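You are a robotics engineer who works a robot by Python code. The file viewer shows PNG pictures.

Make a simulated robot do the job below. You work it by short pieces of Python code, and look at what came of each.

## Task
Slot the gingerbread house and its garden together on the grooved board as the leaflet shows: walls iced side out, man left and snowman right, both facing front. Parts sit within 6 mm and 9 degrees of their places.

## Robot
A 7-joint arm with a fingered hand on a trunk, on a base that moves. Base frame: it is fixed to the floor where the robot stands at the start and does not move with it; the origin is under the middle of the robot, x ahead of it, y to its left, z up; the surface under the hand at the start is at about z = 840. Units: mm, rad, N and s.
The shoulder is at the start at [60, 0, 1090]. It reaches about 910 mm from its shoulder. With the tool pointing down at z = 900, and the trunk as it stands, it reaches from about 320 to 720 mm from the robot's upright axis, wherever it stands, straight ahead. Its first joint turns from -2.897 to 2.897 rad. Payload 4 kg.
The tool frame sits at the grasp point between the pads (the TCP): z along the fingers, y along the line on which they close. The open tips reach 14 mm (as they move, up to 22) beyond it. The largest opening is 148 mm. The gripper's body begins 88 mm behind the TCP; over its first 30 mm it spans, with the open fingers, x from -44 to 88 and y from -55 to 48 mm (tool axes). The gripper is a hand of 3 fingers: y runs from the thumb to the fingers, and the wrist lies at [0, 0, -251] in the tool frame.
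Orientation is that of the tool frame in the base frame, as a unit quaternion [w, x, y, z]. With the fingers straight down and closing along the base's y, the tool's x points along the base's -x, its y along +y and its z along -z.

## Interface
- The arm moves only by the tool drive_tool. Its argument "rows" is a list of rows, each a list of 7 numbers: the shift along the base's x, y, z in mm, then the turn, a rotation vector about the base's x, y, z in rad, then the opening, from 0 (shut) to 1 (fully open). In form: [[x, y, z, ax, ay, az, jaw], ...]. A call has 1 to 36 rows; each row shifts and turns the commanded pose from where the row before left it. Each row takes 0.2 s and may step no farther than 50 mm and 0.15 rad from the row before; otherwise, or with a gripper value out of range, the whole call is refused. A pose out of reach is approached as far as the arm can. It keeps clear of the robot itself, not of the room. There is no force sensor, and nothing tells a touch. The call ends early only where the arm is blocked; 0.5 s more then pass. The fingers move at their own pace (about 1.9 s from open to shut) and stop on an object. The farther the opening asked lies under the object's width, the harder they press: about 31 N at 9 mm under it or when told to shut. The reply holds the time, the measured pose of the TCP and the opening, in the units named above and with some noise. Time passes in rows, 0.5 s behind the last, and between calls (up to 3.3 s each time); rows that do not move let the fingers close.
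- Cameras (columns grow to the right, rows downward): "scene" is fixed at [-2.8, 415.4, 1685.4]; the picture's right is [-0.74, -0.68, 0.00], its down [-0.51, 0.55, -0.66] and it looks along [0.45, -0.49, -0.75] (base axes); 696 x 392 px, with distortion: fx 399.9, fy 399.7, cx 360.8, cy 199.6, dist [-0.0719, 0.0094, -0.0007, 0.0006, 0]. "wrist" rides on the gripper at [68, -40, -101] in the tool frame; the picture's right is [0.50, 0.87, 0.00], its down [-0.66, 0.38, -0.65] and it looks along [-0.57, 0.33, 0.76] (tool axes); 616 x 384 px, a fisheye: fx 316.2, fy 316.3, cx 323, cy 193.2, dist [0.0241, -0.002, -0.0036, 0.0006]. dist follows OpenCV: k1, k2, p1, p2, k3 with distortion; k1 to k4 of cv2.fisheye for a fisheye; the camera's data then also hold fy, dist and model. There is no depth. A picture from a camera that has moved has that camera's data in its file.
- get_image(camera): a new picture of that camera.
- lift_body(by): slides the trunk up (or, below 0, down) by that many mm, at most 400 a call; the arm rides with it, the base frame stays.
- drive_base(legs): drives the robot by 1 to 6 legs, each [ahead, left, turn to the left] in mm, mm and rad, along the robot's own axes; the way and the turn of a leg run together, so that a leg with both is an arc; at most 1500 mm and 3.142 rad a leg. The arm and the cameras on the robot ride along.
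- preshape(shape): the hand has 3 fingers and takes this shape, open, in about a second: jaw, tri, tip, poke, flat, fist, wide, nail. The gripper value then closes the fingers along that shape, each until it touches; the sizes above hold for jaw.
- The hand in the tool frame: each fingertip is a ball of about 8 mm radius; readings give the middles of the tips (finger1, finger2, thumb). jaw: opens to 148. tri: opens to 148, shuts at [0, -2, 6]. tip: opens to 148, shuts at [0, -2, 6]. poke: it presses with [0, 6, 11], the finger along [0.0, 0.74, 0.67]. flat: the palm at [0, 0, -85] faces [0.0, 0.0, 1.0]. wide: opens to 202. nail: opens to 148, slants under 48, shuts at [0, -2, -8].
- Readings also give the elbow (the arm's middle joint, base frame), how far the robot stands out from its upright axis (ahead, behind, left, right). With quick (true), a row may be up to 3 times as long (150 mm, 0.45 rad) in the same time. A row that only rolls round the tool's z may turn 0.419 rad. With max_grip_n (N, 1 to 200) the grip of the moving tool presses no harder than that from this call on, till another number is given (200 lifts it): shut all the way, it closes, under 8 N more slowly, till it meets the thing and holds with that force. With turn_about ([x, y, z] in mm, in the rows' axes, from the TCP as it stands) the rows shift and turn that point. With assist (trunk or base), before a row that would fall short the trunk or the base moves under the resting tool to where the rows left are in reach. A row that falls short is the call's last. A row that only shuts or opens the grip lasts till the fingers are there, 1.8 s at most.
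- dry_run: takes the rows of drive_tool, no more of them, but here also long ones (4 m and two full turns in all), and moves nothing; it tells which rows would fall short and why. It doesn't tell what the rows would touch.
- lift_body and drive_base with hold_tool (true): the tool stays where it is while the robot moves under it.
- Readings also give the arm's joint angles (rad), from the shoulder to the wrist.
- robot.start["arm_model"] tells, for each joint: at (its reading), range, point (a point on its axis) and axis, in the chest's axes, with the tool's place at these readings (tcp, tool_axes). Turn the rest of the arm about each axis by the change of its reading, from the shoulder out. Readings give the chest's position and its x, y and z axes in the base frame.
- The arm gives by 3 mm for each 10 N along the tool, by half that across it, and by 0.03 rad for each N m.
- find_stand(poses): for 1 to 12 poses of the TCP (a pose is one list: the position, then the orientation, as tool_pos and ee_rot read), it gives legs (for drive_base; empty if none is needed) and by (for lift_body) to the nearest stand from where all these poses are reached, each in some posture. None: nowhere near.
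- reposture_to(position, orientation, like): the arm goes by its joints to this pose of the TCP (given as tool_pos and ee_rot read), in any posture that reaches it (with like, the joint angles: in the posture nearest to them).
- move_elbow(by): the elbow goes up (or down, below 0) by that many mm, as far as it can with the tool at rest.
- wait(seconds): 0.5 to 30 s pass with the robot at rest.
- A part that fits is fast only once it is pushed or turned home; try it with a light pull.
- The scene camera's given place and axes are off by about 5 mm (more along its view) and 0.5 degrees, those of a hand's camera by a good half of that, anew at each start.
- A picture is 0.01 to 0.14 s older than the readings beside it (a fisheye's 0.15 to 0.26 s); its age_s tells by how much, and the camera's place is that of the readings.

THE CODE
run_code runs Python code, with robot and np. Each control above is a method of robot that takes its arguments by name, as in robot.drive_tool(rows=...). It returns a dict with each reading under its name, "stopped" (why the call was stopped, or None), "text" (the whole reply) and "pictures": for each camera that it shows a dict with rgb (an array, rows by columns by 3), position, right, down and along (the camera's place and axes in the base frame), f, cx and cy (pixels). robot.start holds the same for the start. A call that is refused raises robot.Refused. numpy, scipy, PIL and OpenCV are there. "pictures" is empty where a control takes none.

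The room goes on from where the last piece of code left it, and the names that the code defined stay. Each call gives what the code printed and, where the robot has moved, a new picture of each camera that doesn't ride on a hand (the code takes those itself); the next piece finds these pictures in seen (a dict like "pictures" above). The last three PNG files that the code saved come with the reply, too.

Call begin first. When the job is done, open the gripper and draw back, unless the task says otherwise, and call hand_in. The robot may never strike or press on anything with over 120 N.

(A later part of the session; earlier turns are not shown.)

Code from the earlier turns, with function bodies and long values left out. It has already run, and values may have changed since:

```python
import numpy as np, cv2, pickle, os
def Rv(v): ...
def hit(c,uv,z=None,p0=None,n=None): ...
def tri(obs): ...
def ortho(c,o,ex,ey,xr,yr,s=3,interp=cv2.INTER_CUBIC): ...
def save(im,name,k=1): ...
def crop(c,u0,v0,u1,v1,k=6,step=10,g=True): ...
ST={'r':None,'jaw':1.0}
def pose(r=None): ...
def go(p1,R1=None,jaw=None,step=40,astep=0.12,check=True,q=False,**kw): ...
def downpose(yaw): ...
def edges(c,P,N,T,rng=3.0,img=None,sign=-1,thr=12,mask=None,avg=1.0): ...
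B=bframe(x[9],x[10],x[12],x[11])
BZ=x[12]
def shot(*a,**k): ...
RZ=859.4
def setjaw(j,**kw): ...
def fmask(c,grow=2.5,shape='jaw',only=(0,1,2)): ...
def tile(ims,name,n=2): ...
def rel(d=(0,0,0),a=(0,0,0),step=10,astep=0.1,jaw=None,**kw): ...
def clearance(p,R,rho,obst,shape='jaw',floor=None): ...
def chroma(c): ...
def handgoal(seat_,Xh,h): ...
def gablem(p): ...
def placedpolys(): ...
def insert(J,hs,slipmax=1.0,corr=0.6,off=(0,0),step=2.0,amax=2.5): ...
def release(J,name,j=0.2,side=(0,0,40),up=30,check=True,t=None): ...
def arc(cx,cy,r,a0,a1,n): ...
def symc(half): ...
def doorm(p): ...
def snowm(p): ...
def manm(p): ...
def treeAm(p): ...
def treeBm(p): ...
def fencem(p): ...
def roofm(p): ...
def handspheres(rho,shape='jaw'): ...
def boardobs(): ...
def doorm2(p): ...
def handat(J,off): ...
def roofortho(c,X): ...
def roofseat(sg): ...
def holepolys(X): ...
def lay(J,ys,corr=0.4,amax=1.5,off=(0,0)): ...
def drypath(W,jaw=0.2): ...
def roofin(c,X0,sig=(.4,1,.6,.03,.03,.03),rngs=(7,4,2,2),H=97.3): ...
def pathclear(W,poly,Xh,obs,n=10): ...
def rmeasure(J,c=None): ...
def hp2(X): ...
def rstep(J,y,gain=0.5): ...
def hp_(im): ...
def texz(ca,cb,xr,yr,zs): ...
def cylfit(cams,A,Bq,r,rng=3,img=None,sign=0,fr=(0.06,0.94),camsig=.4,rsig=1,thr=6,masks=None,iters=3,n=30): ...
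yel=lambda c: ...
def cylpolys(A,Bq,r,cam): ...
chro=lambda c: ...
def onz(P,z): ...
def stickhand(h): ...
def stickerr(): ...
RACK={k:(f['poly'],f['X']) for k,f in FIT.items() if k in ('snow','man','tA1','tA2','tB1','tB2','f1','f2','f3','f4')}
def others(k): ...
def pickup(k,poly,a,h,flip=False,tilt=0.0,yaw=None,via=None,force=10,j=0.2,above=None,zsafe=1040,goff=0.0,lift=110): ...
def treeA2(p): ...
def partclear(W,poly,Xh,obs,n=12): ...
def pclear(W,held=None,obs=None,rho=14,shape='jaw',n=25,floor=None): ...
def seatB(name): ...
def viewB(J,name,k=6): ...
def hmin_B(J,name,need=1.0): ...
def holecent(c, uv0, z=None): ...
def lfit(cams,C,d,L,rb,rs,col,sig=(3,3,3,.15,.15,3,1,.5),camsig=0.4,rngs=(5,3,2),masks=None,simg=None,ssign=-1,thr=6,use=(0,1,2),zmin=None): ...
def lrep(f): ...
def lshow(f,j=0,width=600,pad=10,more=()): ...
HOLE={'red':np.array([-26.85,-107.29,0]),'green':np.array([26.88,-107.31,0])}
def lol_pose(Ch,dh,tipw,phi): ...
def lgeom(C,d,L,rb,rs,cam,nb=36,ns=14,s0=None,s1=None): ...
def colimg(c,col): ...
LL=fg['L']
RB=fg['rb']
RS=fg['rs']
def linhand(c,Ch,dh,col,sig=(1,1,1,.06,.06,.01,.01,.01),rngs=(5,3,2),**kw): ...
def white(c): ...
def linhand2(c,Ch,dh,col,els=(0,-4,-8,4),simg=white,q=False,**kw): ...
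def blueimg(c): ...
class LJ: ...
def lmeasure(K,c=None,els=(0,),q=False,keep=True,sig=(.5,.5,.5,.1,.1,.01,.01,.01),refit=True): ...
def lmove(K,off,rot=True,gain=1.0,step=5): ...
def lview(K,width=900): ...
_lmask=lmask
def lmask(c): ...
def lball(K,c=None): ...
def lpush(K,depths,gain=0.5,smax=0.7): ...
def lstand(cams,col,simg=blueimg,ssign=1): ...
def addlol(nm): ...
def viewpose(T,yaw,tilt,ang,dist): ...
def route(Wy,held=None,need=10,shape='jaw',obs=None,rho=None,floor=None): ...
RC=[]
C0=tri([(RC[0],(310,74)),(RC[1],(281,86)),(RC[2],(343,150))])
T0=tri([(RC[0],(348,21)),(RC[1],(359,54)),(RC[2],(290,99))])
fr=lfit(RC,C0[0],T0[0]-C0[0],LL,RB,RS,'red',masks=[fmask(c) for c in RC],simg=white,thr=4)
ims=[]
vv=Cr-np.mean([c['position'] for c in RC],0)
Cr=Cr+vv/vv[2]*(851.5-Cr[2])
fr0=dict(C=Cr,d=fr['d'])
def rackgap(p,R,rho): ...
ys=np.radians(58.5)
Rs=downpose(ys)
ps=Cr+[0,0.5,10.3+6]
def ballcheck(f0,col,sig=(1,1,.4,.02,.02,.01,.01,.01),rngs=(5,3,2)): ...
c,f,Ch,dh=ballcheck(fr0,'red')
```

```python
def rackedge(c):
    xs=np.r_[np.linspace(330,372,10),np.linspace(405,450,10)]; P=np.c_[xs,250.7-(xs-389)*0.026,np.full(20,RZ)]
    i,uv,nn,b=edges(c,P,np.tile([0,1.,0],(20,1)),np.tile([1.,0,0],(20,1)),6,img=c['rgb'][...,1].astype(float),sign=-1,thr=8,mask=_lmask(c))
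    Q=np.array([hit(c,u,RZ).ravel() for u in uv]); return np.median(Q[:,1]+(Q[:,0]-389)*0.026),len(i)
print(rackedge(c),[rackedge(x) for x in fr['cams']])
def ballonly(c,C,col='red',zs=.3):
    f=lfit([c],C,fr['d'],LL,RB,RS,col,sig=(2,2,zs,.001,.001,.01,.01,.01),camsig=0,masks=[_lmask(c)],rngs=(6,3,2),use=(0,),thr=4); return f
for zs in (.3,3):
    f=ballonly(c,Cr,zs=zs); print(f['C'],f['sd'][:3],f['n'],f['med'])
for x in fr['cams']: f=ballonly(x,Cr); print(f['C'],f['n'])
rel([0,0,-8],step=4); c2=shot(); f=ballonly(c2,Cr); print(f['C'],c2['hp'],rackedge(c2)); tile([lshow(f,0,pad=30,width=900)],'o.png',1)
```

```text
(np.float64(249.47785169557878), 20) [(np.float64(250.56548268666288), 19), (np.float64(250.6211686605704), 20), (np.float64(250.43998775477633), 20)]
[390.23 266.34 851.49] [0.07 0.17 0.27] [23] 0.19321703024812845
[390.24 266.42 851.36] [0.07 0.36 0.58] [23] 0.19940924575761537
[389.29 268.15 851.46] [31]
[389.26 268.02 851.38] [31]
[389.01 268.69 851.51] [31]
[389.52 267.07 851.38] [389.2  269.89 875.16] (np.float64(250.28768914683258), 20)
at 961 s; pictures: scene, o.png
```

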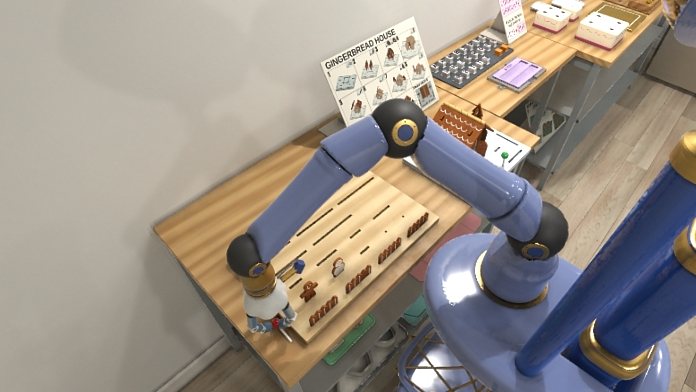

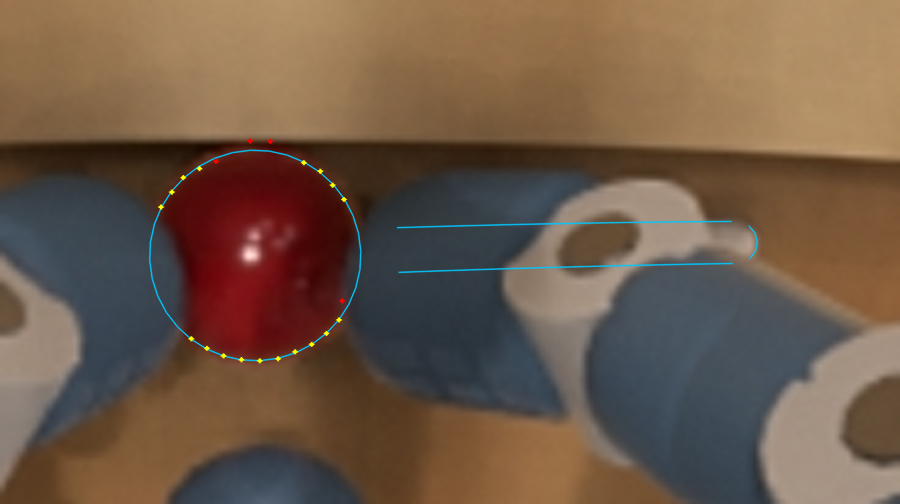

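```python
c=c2
for i in range(5):
    tgt=f['C']+[0,0.4,16.9+(2.5 if i==0 else 0)]; e=tgt-c['hp']; print('err',e)
    if i>0 and np.abs(e).max()<0.75: break
    rel(e*(1 if i<2 else .8),step=2); c=shot(); f=ballonly(c,Cr); print(f['C'],c['hp'],rackedge(c)[0])
setjaw(0,max_grip_n=3); rel(); c=shot(); f=ballonly(c,f['C']); print('closed',f['C'],c['hp'],c['tips'].tolist(),c['grip']); ims=[crop(c,250,80,450,220,k=3,g=False)]
rel([0,7,0],step=1); c=shot(); f=ballonly(c,f['C']+[0,7,0]); print('drag',f['C'],c['hp'],c['tips'].tolist()); ims.append(crop(c,250,80,450,220,k=3,g=False))
if abs(f['C'][1]-c['hp'][1])<2.5:
    rel([0,16,0],step=1.2); c=shot(); f=ballonly(c,f['C']+[0,16,0]); print('drag',f['C'],c['hp'],c['tips'].tolist()); ims.append(crop(c,250,80,450,220,k=3,g=False))
tile(ims,'o.png',3)
```

```text
err [ 0.31 -2.42 -4.38]
[389.53 266.55 851.44] [388.71 266.26 871.43] 249.63633916620986
err [ 0.82  0.69 -3.09]
[389.93 267.59 851.53] [389.81 268.04 869.37] 250.59491057279206
err [ 0.12 -0.05 -0.95]
[389.62 266.74 851.45] [389.66 267.69 867.63] 249.8877407760156
err [-0.03 -0.55  0.73]
closed [389.1  266.25 851.42] [389.53 267.64 867.97] [[11.4, 6.1, 6.0], [-11.4, 5.4, 6.9], [0.3, -13.4, 6.0]] 10.5
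drag [389.99 271.11 851.38] [389.66 274.66 869.22] [[11.4, 6.1, 6.0], [-8.6, 4.2, 4.2], [0.3, -13.4, 6.0]]
at 969 s; pictures: scene, o.png
```

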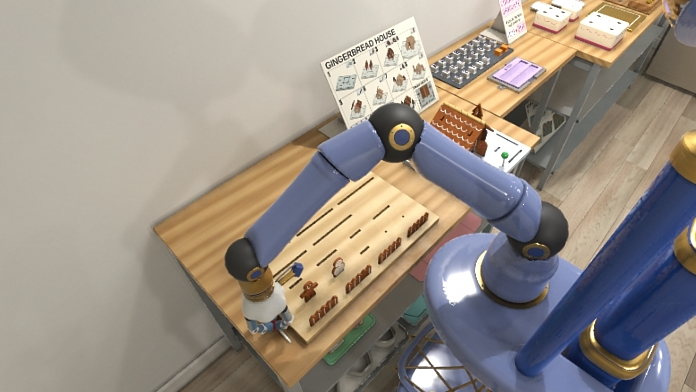

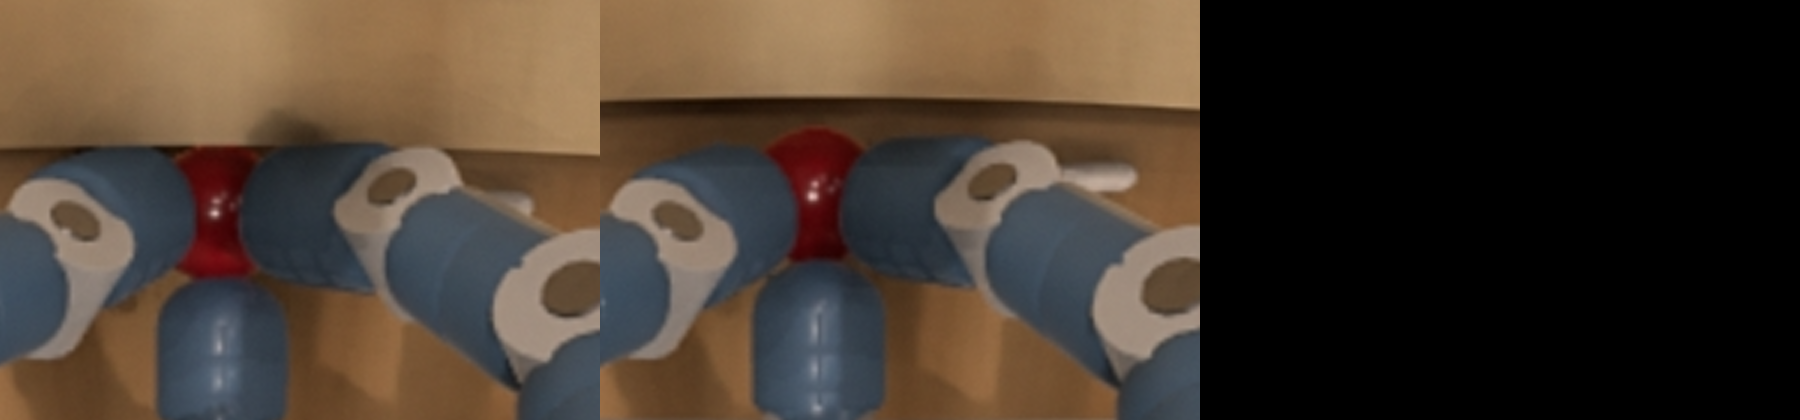

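```python
setjaw(0.17); rel(); c=shot(); f=lfit([c],f['C'],[-.987,-0.03,-.145],LL,RB,RS,'red',sig=(2,2,.3,.08,.01,.01,.01,.01),camsig=0,masks=[_lmask(c)],rngs=(6,3,2),simg=white,thr=4); lrep(f); ew=rackedge(c)[0]; print(ew,c['hp'],c['tips'].tolist())
robot.wait(seconds=1); c2=shot(); print(ballonly(c2,f['C'])['C']-c2['hp'],f['C']-c['hp'])
def stickgap(p,R,rho,C,d):
    S=handspheres(rho)[:75]; Q=p+S[:,:3]@R.T; P=C+d*np.linspace(10,52,30)[:,None]
    return round(float((np.linalg.norm(P[:,None]-Q[None],axis=2)-S[:,3]).min()-2.4),1)
Cc=f['C']+[0,250.7-ew,0]
for y in (58.5,65,70,75,80):
    for h in (3,4.5,6):
        R=downpose(np.radians(y)); p=Cc+[0,0.3,h+5.8]; print(y,h,'rack',rackgap(p,R,20.5),rackgap(p,R,17),'stick',stickgap(p,R,20.5,Cc,f['d']),stickgap(p,R,16,Cc,f['d']))
tile([lshow(f,0,pad=30,width=900)],'o.png',1)
```

```text
C [390.74 270.96 851.71] d [-0.987, 0.032, -0.155] L 53.46 rb 10.30 rs 2.22 tip [337.95 272.7  843.45] sd [0.056, 0.161, 0.24, 0.011, 0.01, 0.01, 0.01, 0.01] n [34] 0.20
250.10414932076614 [390.87 275.63 866.7 ] [[18.2, 10.6, 6.9], [-17.6, 10.0, 6.4], [0.2, -20.9, 5.9]]
[ -0.14  -4.68 -14.9 ] [ -0.13  -4.66 -14.99]
58.5 3 rack 0.9 2.5 stick 1.1 -1.2
58.5 4.5 rack 1.3 2.9 stick 1.9 -0.3
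58.5 6 rack 1.9 3.4 stick 2.8 0.7
65 3 rack -1.3 0.6 stick 2.7 0.1
65 4.5 rack -0.8 1.0 stick 3.4 0.8
65 6 rack -0.1 1.7 stick 4.2 1.7
70 3 rack -2.9 -0.7 stick 3.9 1.0
70 4.5 rack -2.2 -0.3 stick 4.5 1.6
70 6 rack -1.6 0.4 stick 5.2 2.5
75 3 rack -4.3 -2.0 stick 5.1 1.8
75 4.5 rack -3.4 -1.4 stick 5.6 2.4
75 6 rack -3.0 -0.6 stick 6.3 3.2
80 3 rack -5.4 -3.1 stick 6.1 2.6
80 4.5 rack -4.4 -2.4 stick 6.6 3.2
80 6 rack -4.2 -1.6 stick 7.2 3.9
at 973 s; pictures: scene, o.png
```

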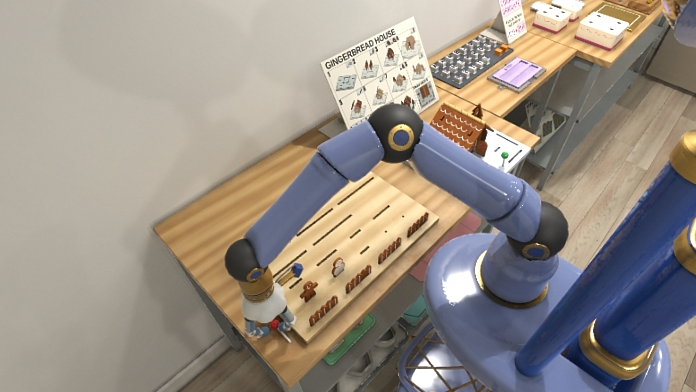

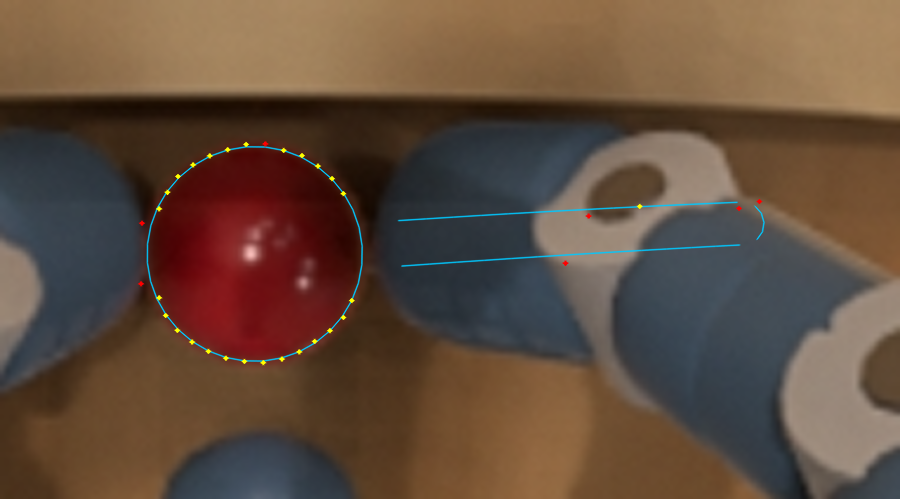

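```python
Cr=f['C'].copy(); Cr[2]=851.5; f=ballonly(c2,Cr); c=c2
for i in range(6):
    tgt=f['C']+[0,0.3,11.3+(3.5 if i==0 else 0)]; e=tgt-c['hp']; print('err',e)
    if i>0 and np.abs(e).max()<0.7: break
    rel(e*(1 if i<2 else .8),step=2); c=shot(); f=ballonly(c,Cr)
setjaw(0,max_grip_n=3); rel(); c=shot(); f=ballonly(c,f['C']); print('closed',f['C']-c['hp'],c['hp'],c['tips'].tolist(),c['grip']); ims=[crop(c,250,80,450,220,k=3,g=False)]; rel0=f['C']-c['hp']
rel([0,0,2.5],step=1); rel([0,5,0],step=1); c=shot(); f=ballonly(c,c['hp']+rel0,zs=1); print('drag',f['C']-c['hp'],c['hp'],c['tips'].tolist()); ims.append(crop(c,250,80,450,220,k=3,g=False))
if abs((f['C']-c['hp']-rel0)[1])<1.5:
    rel([0,13,0],step=1.5); c=shot(); f=ballonly(c,c['hp']+rel0,zs=1); print('drag',f['C']-c['hp'],c['hp'],c['tips'].tolist()); ims.append(crop(c,250,80,450,220,k=3,g=False))
tile(ims,'o.png',3)
```

```text
err [-0.14 -4.28 -0.26]
err [ 0.66  0.58 -4.44]
err [ 0.23  0.58 -0.03]
closed [  0.5   -1.23 -10.95] [389.84 271.33 862.66] [[13.1, 8.4, 5.7], [-13.4, 7.4, 5.9], [-0.6, -15.8, 5.6]] 14.9
drag [  0.5   -1.13 -11.02] [390.84 276.74 864.27] [[13.1, 8.4, 5.7], [-13.4, 7.4, 5.9], [-0.6, -15.8, 5.6]]
drag [  0.25  -1.8  -10.22] [390.91 289.32 865.31] [[13.1, 8.4, 5.7], [-13.4, 7.4, 5.9], [-0.6, -15.8, 5.6]]
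at 983 s; pictures: scene, o.png
```

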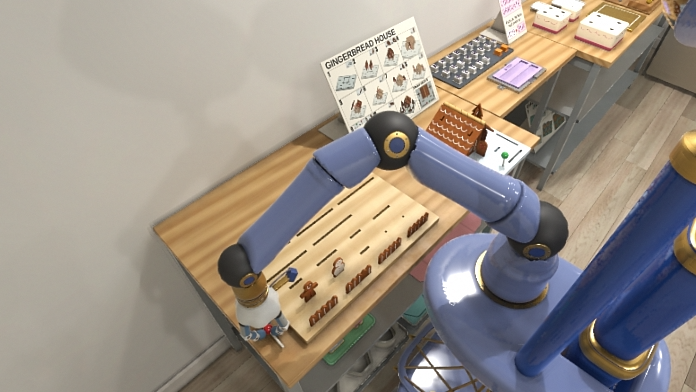

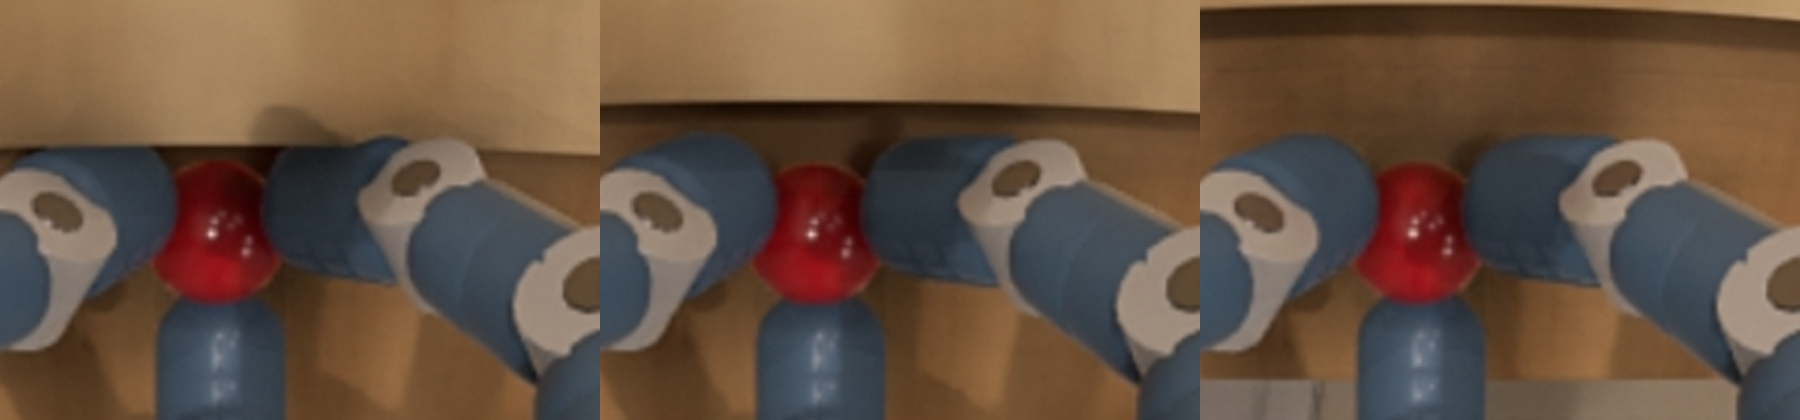

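```python
rel([0,1.5,-2.4],step=1); c=shot(); print(c['hp'])
setjaw(0.21); rel(); c=shot(); f=ballonly(c,np.r_[(c['hp']+rel0)[:2],851.5]); print(f['C'],c['hp'],rackedge(c)[0]); Cr=f['C'].copy()
rel([0,0,8],step=3)
y1=np.radians(106); R1=downpose(y1); print(rackgap(Cr+[0,0,5.6],R1,23.5),clearance(Cr+[0,0,5.6],R1,23.5,RACK,floor=841.3))
route([(Cr+[0,0,19],y1,R1)],need=5,floor=841.3)
c,f,Ch,dh=ballcheck(dict(C=Cr,d=np.array([-.987,0.04,-.15])),'red',sig=(1.5,1.5,.3,.1,.01,.01,.01,.01),rngs=(8,4,2)); tile([lshow(f,0,pad=40,width=800),c['rgb']],'o.png'); print(ST['r']['joint angles'])
```

```text
[390.06 290.   862.58]
[390.34 288.38 851.51] [390.06 290.   862.63] 250.03527285914612
0.8 {'floor': 1.8, 'man': 26.6, 'f4': 41.8, 'snow': 123.9, 'f3': 125.9}
part (1000000000.0,) hand (15.0, 'floor', 0, 0.04)
rows [2]
every row is in reach
ball [391.95 288.56 851.35] in hand [-0.97  0.04 18.67] dir [-0.318, 0.936, 0.154] n [64] 0.17 hand [392.22 287.63 870.02] tips [[20.0, 12.0, 5.7], [-19.0, 10.7, 6.2], [0.3, -23.6, 5.8]]
[-0.389, 1.004, 0.866, 1.44, -0.817, 1.079, -2.002]
at 990 s; pictures: scene, o.png
```

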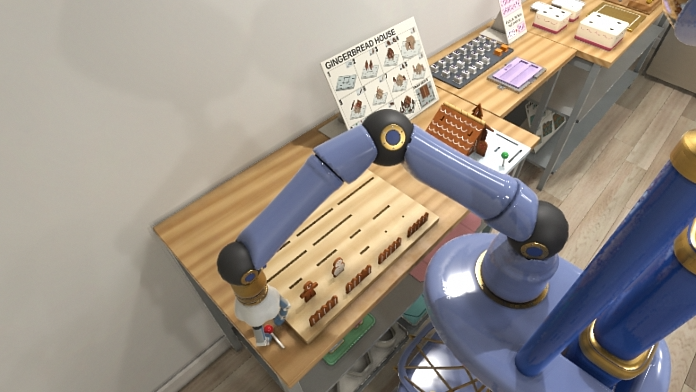

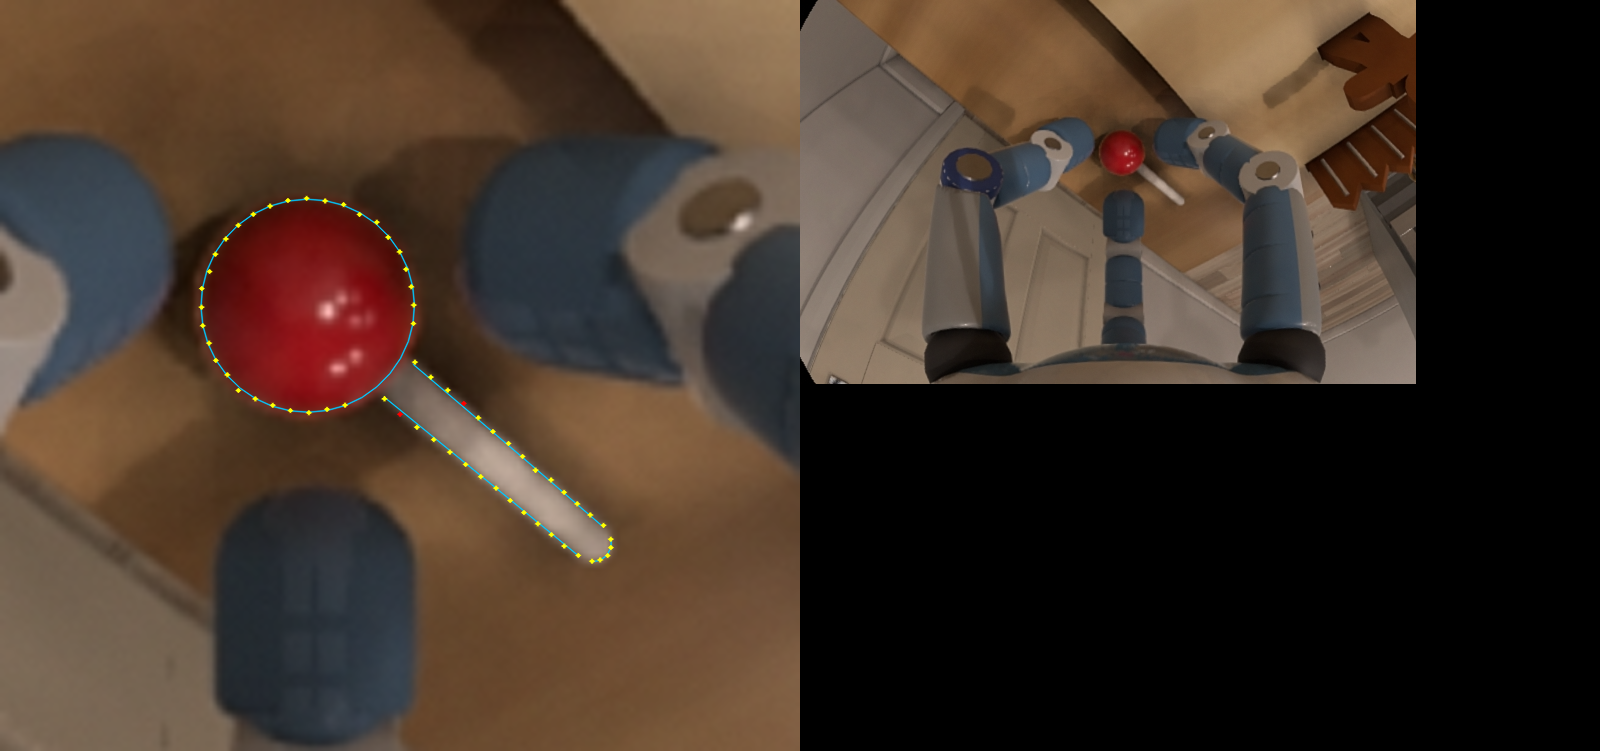

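```python
f0=dict(C=f['C'].copy(),d=f['d'])
for i in range(6):
    e=f['C']+[0,0.8,6.1+(4 if i==0 else 0)]-c['hp']; print('err',e)
    if i>0 and np.abs(e).max()<0.7: break
    rel(e*(1 if i<2 else .8),step=2.5); c,f,Ch,dh=ballcheck(f0,'red')
setjaw(0,max_grip_n=7); rel(); c=shot(); print(c['grip'],c['tips'].tolist())
rel([0,0,12],step=3); c2=shot(); rel([0,5,60],step=12); c3=shot()
lmask=_lmask
fs=[linhand2(x,np.array([.8,0,5.8]),dh,'red',els=(0,-4,4)) for x in (c,c2,c3)]
tile([lshow(x) for x in fs],'o.png',3)
```

```text
err [-0.27  1.73 -8.57]
ball [392.   288.62 851.08] in hand [ 1.11  0.14 10.61] dir [-0.317, 0.936, 0.152] n [62] 0.22 hand [391.82 289.71 861.7 ] tips [[20.0, 12.0, 5.7], [-19.0, 10.7, 6.2], [0.3, -23.6, 5.8]]
err [ 0.17 -0.3  -4.52]
ball [391.85 289.68 851.75] in hand [ 1.4  -0.44  7.58] dir [-0.315, 0.937, 0.151] n [62] 0.17 hand [391.06 290.93 859.33] tips [[20.0, 12.0, 5.7], [-19.0, 10.7, 6.2], [0.3, -23.6, 5.8]]
err [ 0.8  -0.45 -1.48]
ball [391.82 289.56 851.58] in hand [ 0.99 -0.15  7.76] dir [-0.315, 0.937, 0.15] n [62] 0.13 hand [391.41 290.5  859.33] tips [[20.0, 12.0, 5.7], [-19.0, 10.7, 6.2], [0.3, -23.6, 5.8]]
err [ 0.41 -0.15 -1.66]
ball [391.68 289.24 851.47] in hand [ 1.15 -0.46  7.51] dir [-0.317, 0.936, 0.152] n [62] 0.13 hand [390.93 290.27 858.98] tips [[20.0, 12.0, 5.7], [-19.0, 10.7, 6.2], [0.3, -23.6, 5.8]]
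err [ 0.75 -0.23 -1.4 ]
ball [390.56 288.72 851.26] in hand [ 1.29 -0.56  6.4 ] dir [-0.319, 0.934, 0.159] n [62] 0.20 hand [389.68 289.87 857.65] tips [[20.1, 12.1, 6.0], [-19.0, 10.7, 6.2], [0.3, -23.6, 5.8]]
err [ 0.89 -0.35 -0.29]
ball [391.39 289.37 851.21] in hand [ 1.12 -0.1   7.59] dir [-0.314, 0.938, 0.149] n [62] 0.16 hand [391.   290.51 858.78] tips [[19.2, 11.9, 5.8], [-19.0, 10.7, 6.2], [0.3, -23.6, 5.8]]
17.4 [[12.7, 7.2, 4.8], [-14.6, 9.8, 4.5], [-0.4, -15.6, 5.9]]
C [0.15 0.62 3.7 ] d [-0.317, 0.937, 0.148] L 53.46 rb 10.30 rs 2.23 tip [-16.79  50.71  11.6 ] sd [0.251, 0.137, 0.389, 0.004, 0.004, 0.01, 0.01, 0.01] n [49] 0.22
C [-0.02  0.64  3.64] d [-0.315, 0.937, 0.148] L 53.46 rb 10.30 rs 2.23 tip [-16.88  50.76  11.53] sd [0.248, 0.136, 0.377, 0.003, 0.004, 0.01, 0.01, 0.01] n [49] 0.24
C [0.   0.29 3.89] d [-0.308, 0.941, 0.14] L 53.46 rb 10.30 rs 2.22 tip [-16.47  50.59  11.4 ] sd [0.312, 0.139, 0.489, 0.005, 0.005, 0.01, 0.01, 0.01] n [50] 0.21
at 1004 s; pictures: scene, o.png
```

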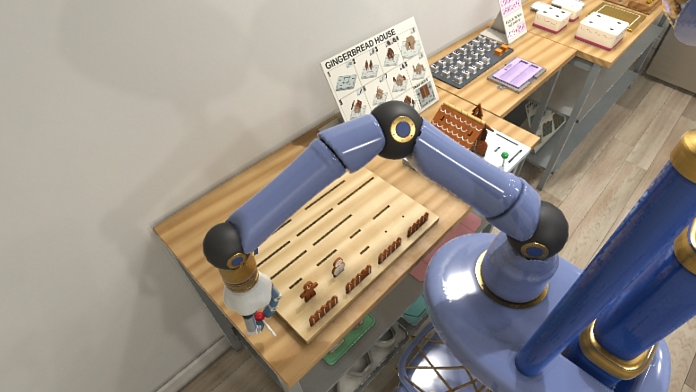

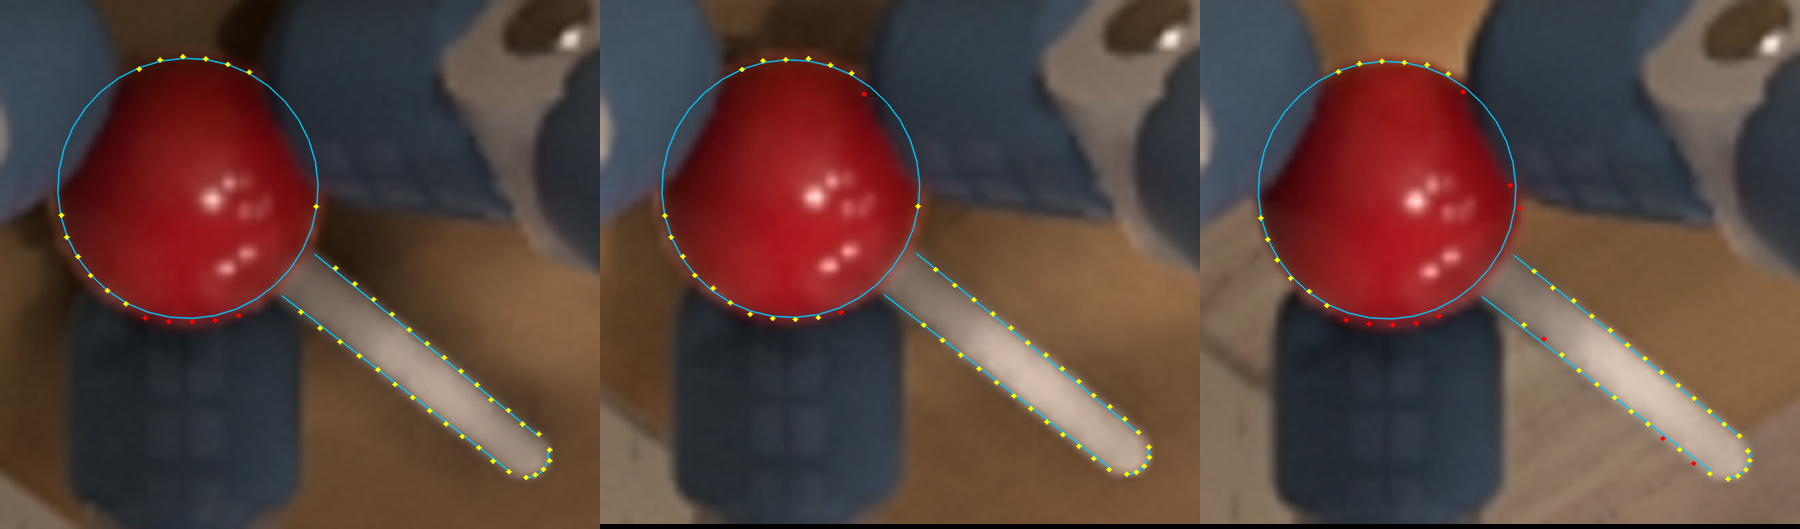

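```python
g=fs[0]; print(c['hp'],c['hp']+c['hR']@g['C'],c['hp']+c['hR']@(g['C']+g['d']*(LL-2.3)))
Ch=fs[2]['C']; dh=fs[2]['d']
hw=B[0]+B[1]@HOLE['red']
for ph in (0,10,20,30):
    p,R=lol_pose(Ch,dh,hw+[0,0,-11],np.radians(ph)); print(ph,clearance(p,R,17,boardobs(),floor=BZ),clearance(p,R,26,boardobs(),floor=BZ))
```

```text
[393.21 289.58 854.06] [392.65 289.27 850.37] [342.11 291.64 842.79]
0 {'floor': 2.7, 'lol_green0': 12.0, 'lol_green1': 13.7, 'door': 60.4, 'roofL': 69.7} {'floor': -1.3, 'lol_green0': 5.1, 'lol_green1': 7.7, 'door': 57.1, 'roofL': 66.4}
10 {'floor': 2.7, 'lol_green1': 6.9, 'lol_green0': 7.7, 'door': 58.1, 'roofL': 70.6} {'floor': -1.3, 'lol_green0': 1.1, 'lol_green1': 1.5, 'door': 53.2, 'roofL': 67.8}
20 {'lol_green1': -0.7, 'lol_green0': 2.2, 'floor': 2.7, 'door': 56.3, 'roofL': 71.6} {'lol_green1': -5.8, 'lol_green0': -3.7, 'floor': -1.3, 'door': 49.9, 'roofL': 69.4}
30 {'lol_green1': -8.1, 'lol_green0': -3.8, 'floor': 2.7, 'door': 54.8, 'wallL': 72.2} {'lol_green1': -9.7, 'lol_green0': -8.8, 'floor': -1.3, 'door': 47.4, 'roofL': 71.0}
at 1004 s; pictures: none, as the robot has not moved
```

```python
def boxgap(p,R,rho):
    S=handspheres(rho); P=(p+S[:,:3]@R.T-B[0])@B[1]; d=np.clip(np.c_[np.abs(P[:,0])-160,np.abs(P[:,1])-130,P[:,2]],0,None)
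    Q=p+S[:,:3]@R.T; dt=np.clip(np.c_[250-Q[:,0],Q[:,2]-841.3],0,None)
    return round(float((np.linalg.norm(d,axis=1)-S[:,3]).min()),1),round(float((np.linalg.norm(dt,axis=1)-S[:,3]).min()),1)
def flatyaw(R):
    ax=np.cross(R[:,2],[0,0,-1]); Rf=Rv(ax/np.linalg.norm(ax)*np.arccos(-R[2,2]))@R; return np.arctan2(-Rf[0,1],Rf[1,1])
p0,R0=pose()
for ph in (0,-10,-20,-30):
    p,R=lol_pose(Ch,dh,hw+[0,0,-11],np.radians(ph)); ye=flatyaw(R)-2*np.pi
    print(ph,ye,boxgap(p,R,17),boxgap(p,R,26),clearance(p,R,26,boardobs()),p-251*R[:,2])
    Wy=[([390,280,1030],1.6),([390,100,1040],0.2),([380,-100,1040],-1.3),([320,-270,1030],-2.8),([250,-380,1020],-3.8),([225,-440,1010],ye),(p+[-15,0,80],ye,R),(p,ye,R)]
    drypath([(np.array(w[0],float),w[2] if len(w)>2 else downpose(w[1])) for w in Wy],0)
```

```text
0 -4.395961655738001 (12.8, 30.8) (8.5, 26.6) {'lol_green0': 5.1, 'lol_green1': 7.7, 'door': 57.1, 'roofL': 66.4, 'wallL': 72.1} [  15.89 -455.89  937.94]
rows [1, 4, 7, 10, 12, 13, 16, 17]
every row is in reach
-10 -4.570494580937433 (10.9, 28.6) (6.7, 24.7) {'lol_green0': 8.0, 'lol_green1': 12.3, 'door': 61.3, 'roofL': 65.3, 'wallL': 70.9} [  19.74 -412.08  937.94]
rows [1, 4, 7, 10, 12, 14, 17, 18]
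every row is in reach
-20 -4.745027506136867 (8.1, 24.8) (4.3, 21.6) {'lol_green0': 10.3, 'lol_green1': 15.6, 'roofL': 64.3, 'door': 65.7, 'wallL': 69.8} [  31.14 -369.6   937.94]
rows [1, 4, 7, 10, 12, 14, 17, 18]
would fall short: row 16, 17, 18 (row 16: joint 4 at its end (1 is at the shoulder); short by 3.0 mm and 0.122 rad; another posture of the arm reaches the last pose; with assist the robot looks for a place from which the rows are in reach)
-30 -4.9195604313363 (3.6, 21.7) (0.0, 17.8) {'lol_green0': 13.6, 'lol_green1': 17.9, 'roofL': 63.7, 'wallL': 69.1, 'door': 70.1} [  49.74 -329.74  937.94]
rows [1, 4, 7, 10, 12, 14, 17, 18]
would fall short: row 16, 17, 18 (row 16: joint 4 at its end (1 is at the shoulder); short by 8.0 mm and 0.314 rad; the last pose is in reach with the trunk moved by 50.0 mm; with assist the robot looks for a place from which the rows are in reach)
at 1004 s; pictures: scene
```

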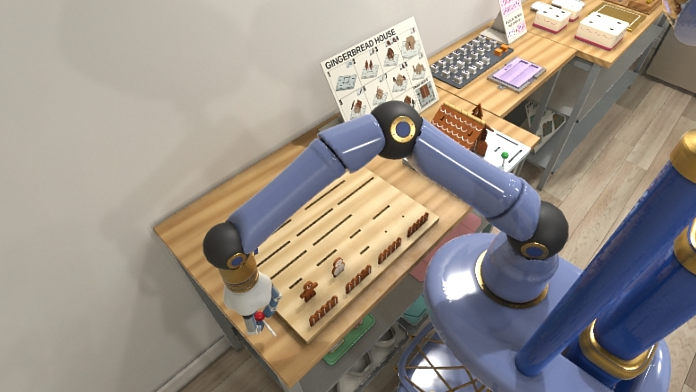

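```python
p,R=lol_pose(Ch,dh,hw+[0,0,14],np.radians(-4)); ye=flatyaw(R)-2*np.pi
route([([390,280,1030],1.6),([390,100,1040],0.2),([380,-100,1040],-1.3),([320,-270,1030],-2.8),([250,-380,1020],-3.8),([225,-440,1010],ye),(p+[-15,0,60],ye,R),(p,ye,R)],need=12,rho=17)
print(ST['r']['joint angles'],ST['r']['elbow'])
K=LJ(); K.col='red'; K.Ch=Ch+[0,0,.5]; K.dh=dh; K.simg=blueimg; K.ssign=1
c=shot(); lmeasure(K,c,els=(0,-3,3,-6,6)); lrep(K.f); print(c['tips'].tolist()); tile([lview(K),cv2.resize(c['rgb'],None,fx=1.5,fy=1.5)],'o.png',2)
```

```text
part (1000000000.0,) hand (17.6, 'lol_green0', 7, 1.0)
rows [1, 4, 7, 10, 12, 14, 17, 18]
every row is in reach
[1.592, 0.848, -0.115, 2.327, 1.543, 1.52, -0.346] [46.3, -416.8, 1285.9]
tip [-0.88  0.15 14.26] lean [-1.41  0.48] | slip [-1.69 -0.68  0.16] C [-0.53  0.11  3.42] n [51] 0.32 | hole seen [ 0.27 -0.15] 28 loc [0.26 0.01 0.22] 74
C [-0.53  0.11  3.42] d [-0.328, 0.934, 0.145] L 53.46 rb 10.30 rs 2.23 tip [-18.04  50.03  11.16] sd [0.205, 0.126, 0.322, 0.003, 0.004, 0.01, 0.01, 0.01] n [51] 0.32
[[13.1, 8.3, 6.0], [-14.7, 7.6, 4.7], [-0.4, -14.4, 5.9]]
at 1021 s; pictures: scene, o.png
```

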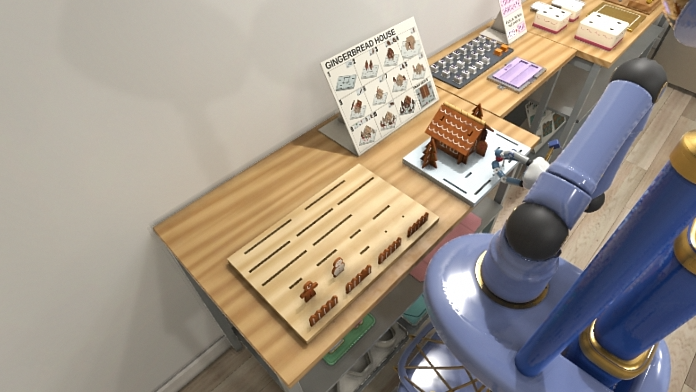

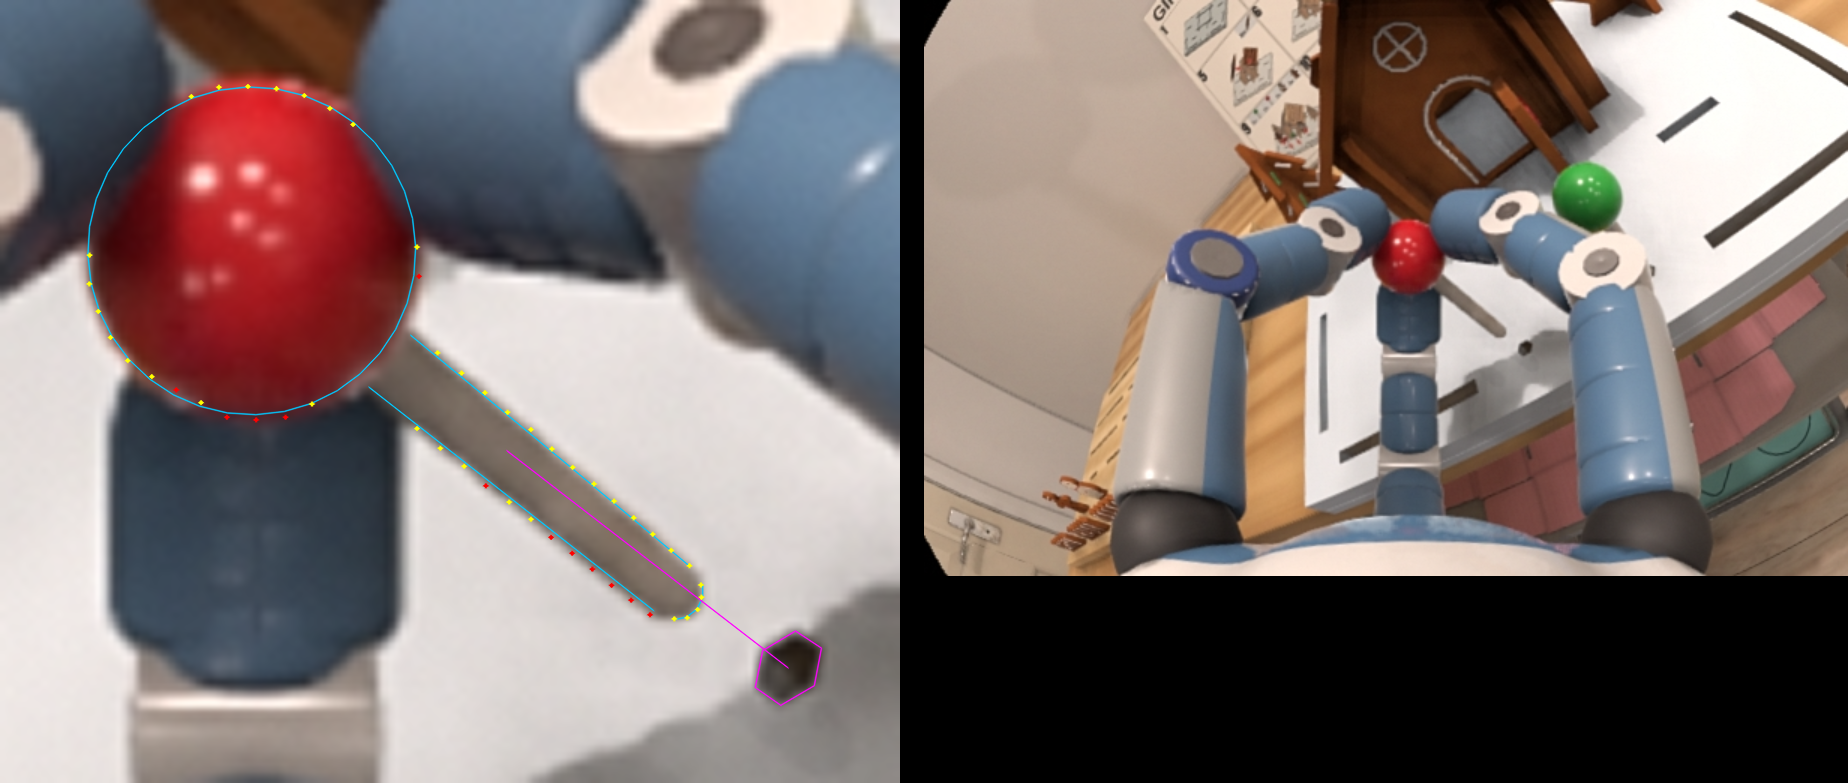

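```python
RS=2.42; LL=53.7
lmeasure(K,c); lmove(K,[0,0,8]); lmeasure(K)
for i in range(5):
    if np.abs(K.e[:2]).max()<0.5: break
    lmove(K,[0,0,8],rot=False,gain=0.8); lmeasure(K)
ims=[lview(K,600)]
for i in range(5):
    lmove(K,[0,0,2.5],rot=False,gain=1 if i==0 else 0.8); lmeasure(K,refit=False)
    if np.abs(K.e[:2]).max()<0.6: break
c0=K.c; print(c0['tips'].tolist())
rel([0,0,-3-K.e[2]],step=2); lball(K)
tile(ims+[crop(x,340,180,420,245,k=7.5,g=True) for x in (c0,K.c)],'o.png',3)
```

```text
tip [-1.12  0.27 14.23] lean [-1.83  0.95] | slip [-0.23  0.11  0.21] C [-0.32  0.02  3.08] n [51] 0.17 | hole seen [ 0.27 -0.15] 28 loc [0.26 0.01 0.22] 74
tip [ 0.   -0.36  9.02] lean [-0.5   0.36] | slip [-0.04 -0.28  0.21] C [0.04 0.03 2.45] n [50] 0.15 | hole seen [ 0.23 -0.06] 28 loc [ 0.75  0.71 -0.24] 70
tip [-0.64  0.26  2.09] lean [-0.51  0.37] | slip [0. 0. 0.] C [0.04 0.03 2.45] n [50] 0.15 | hole seen [-0.22  0.95] 42 loc [-0.17  0.58 -0.14] 65
tip [-0.64  0.26  2.12] lean [-0.51  0.37] | slip [0. 0. 0.] C [0.04 0.03 2.45] n [50] 0.15 | hole seen [-0.22  0.94] 41 loc [-0.17  0.58 -0.17] 66
tip [ 0.13 -0.52  2.91] lean [-0.51  0.33] | slip [0. 0. 0.] C [0.04 0.03 2.45] n [50] 0.15 | hole seen [-0.36  0.81] 39 loc [ 0.41  1.18 -0.06] 68
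[[12.4, 8.2, 5.5], [-15.2, 8.8, 3.7], [-0.4, -14.4, 5.9]]
ball [-0.11 -0.63 50.96] depth 2.74 shift in grip [-0.07 -0.17  0.13] hand z 910.12 thumb [ -0.4 -14.4   5.9]
at 1027 s; pictures: scene, o.png
```

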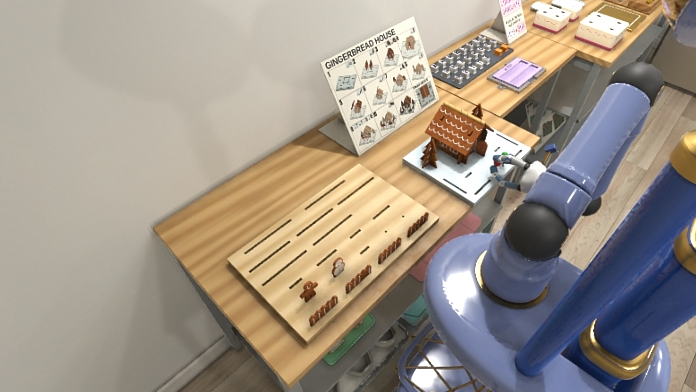

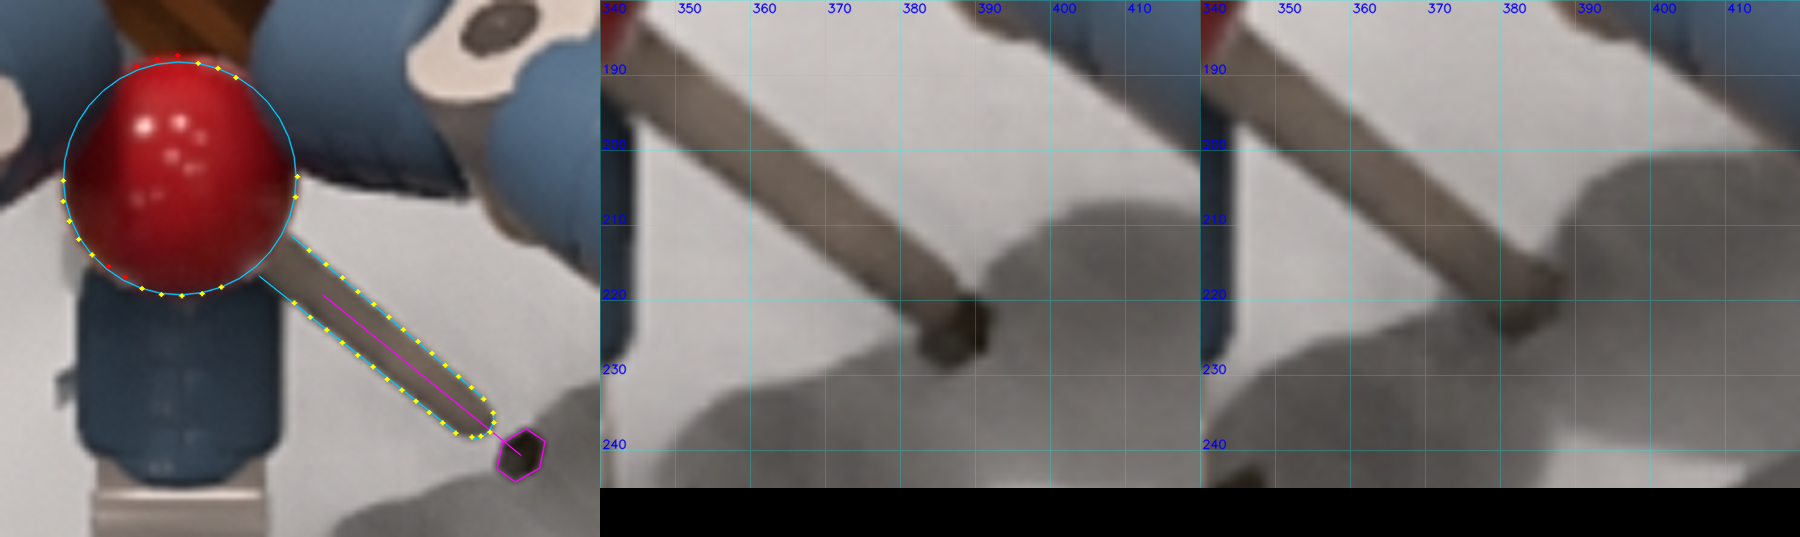

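```python
lpush(K,[5.5,7.5,9,10.3,11.5,12.7])
print(clearance(K.c['hp'],K.c['hR'],25,boardobs()),boxgap(K.c['hp'],K.c['hR'],25))
save(crop(K.c,295,130,425,240,k=7,g=True),'o.png')
```

```text
ball [ 0.4  -0.71 47.58] depth 6.12 shift in grip [-0.07 -0.21  0.16] hand z 907.87 thumb [ -0.4 -14.4   5.9]
ball [-0.11 -0.21 46.26] depth 7.44 shift in grip [ 0.01 -0.2   0.1 ] hand z 906.86 thumb [ -0.4 -14.4   5.9]
ball [ 0.09 -0.64 44.4 ] depth 9.30 shift in grip [ 0.05 -0.27  0.14] hand z 904.0 thumb [ -0.4 -14.4   5.9]
ball [ 0.24  0.4  43.17] depth 10.53 shift in grip [ 0.1  -0.31  0.09] hand z 902.68 thumb [ -0.4 -14.4   5.9]
ball [ 0.2   0.14 43.23] depth 10.47 shift in grip [ 0.01 -0.28  0.21] hand z 902.55 thumb [ -0.4 -14.4   5.9]
ball [-0.57  0.82 42.72] depth 10.98 shift in grip [-0.12  0.06  1.36] hand z 901.07 thumb [  0.2 -15.6   6.3]
stop
{'lol_green0': 6.5, 'lol_green1': 9.7, 'door': 57.0, 'roofL': 64.2, 'wallL': 69.3} (5.8, 23.9)
at 1034 s; pictures: scene, o.png
```

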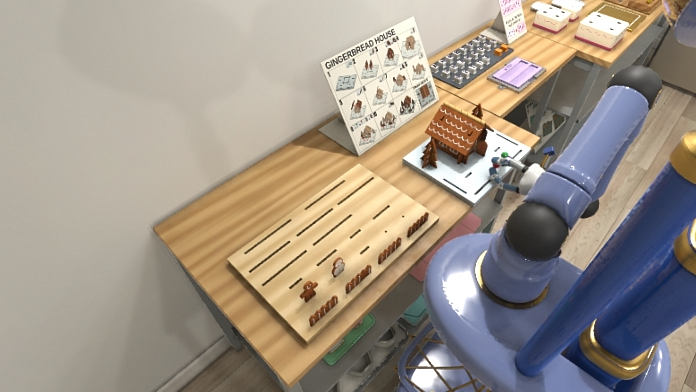

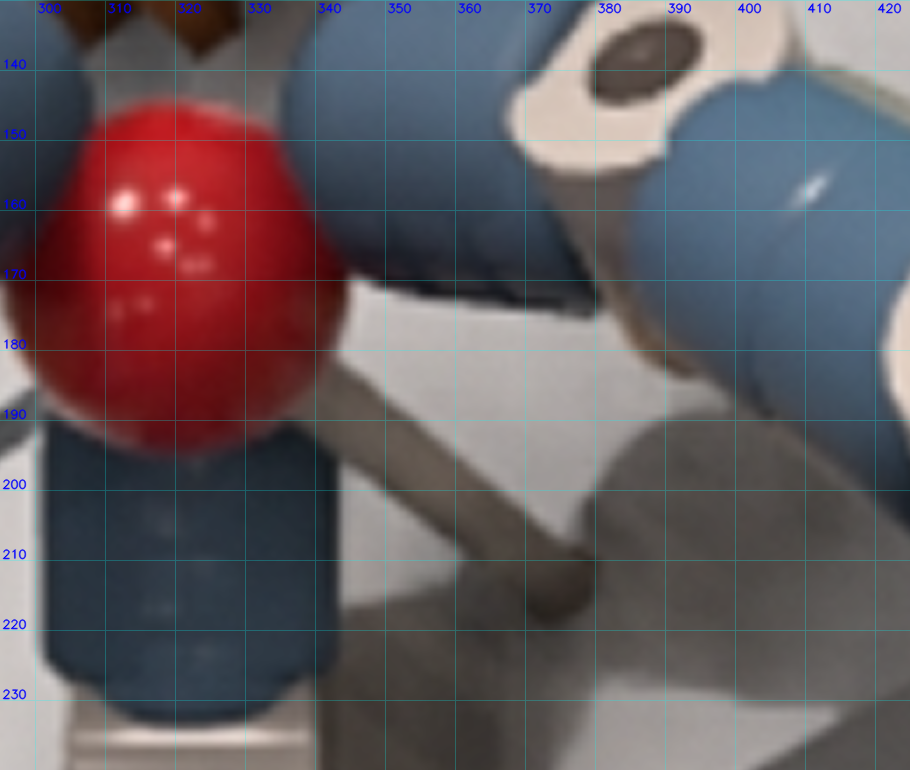

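```python
rel(B[1]@[0.4,-0.4,1.2]); setjaw(0.24); c1=shot(); R=c1['hR']
Wb=[(c1['hp']-R[:,2]*20,R),(c1['hp']-R[:,2]*32+[0,0,10],R)]; print(pclear(Wb,rho=25.5)); 
if drypath(Wb,0.24):
    rel(-R[:,2]*20,step=4); c2=shot(); rel(-R[:,2]*12+[0,0,10],step=6); c3=shot(); rel([0,-5,30],step=8); c4=shot()
    f=lstand([c1,c2,c3,c4],'red'); tile([lshow(f,j,width=480) for j in range(4)],'o.png',4)
```

```text
part (1000000000.0,) hand (6.4, 'lol_green0', 0, 0.04)
6.4
rows [1, 2]
every row is in reach
ball [ 0.27 -1.06 44.06] depth 9.64 lean by ball [ 0.32 -1.27] stick [-1.17  2.63] [50, 51, 51, 49] 0.11 [0.25 0.15 0.2 ]
at 1042 s; pictures: scene, o.png
```

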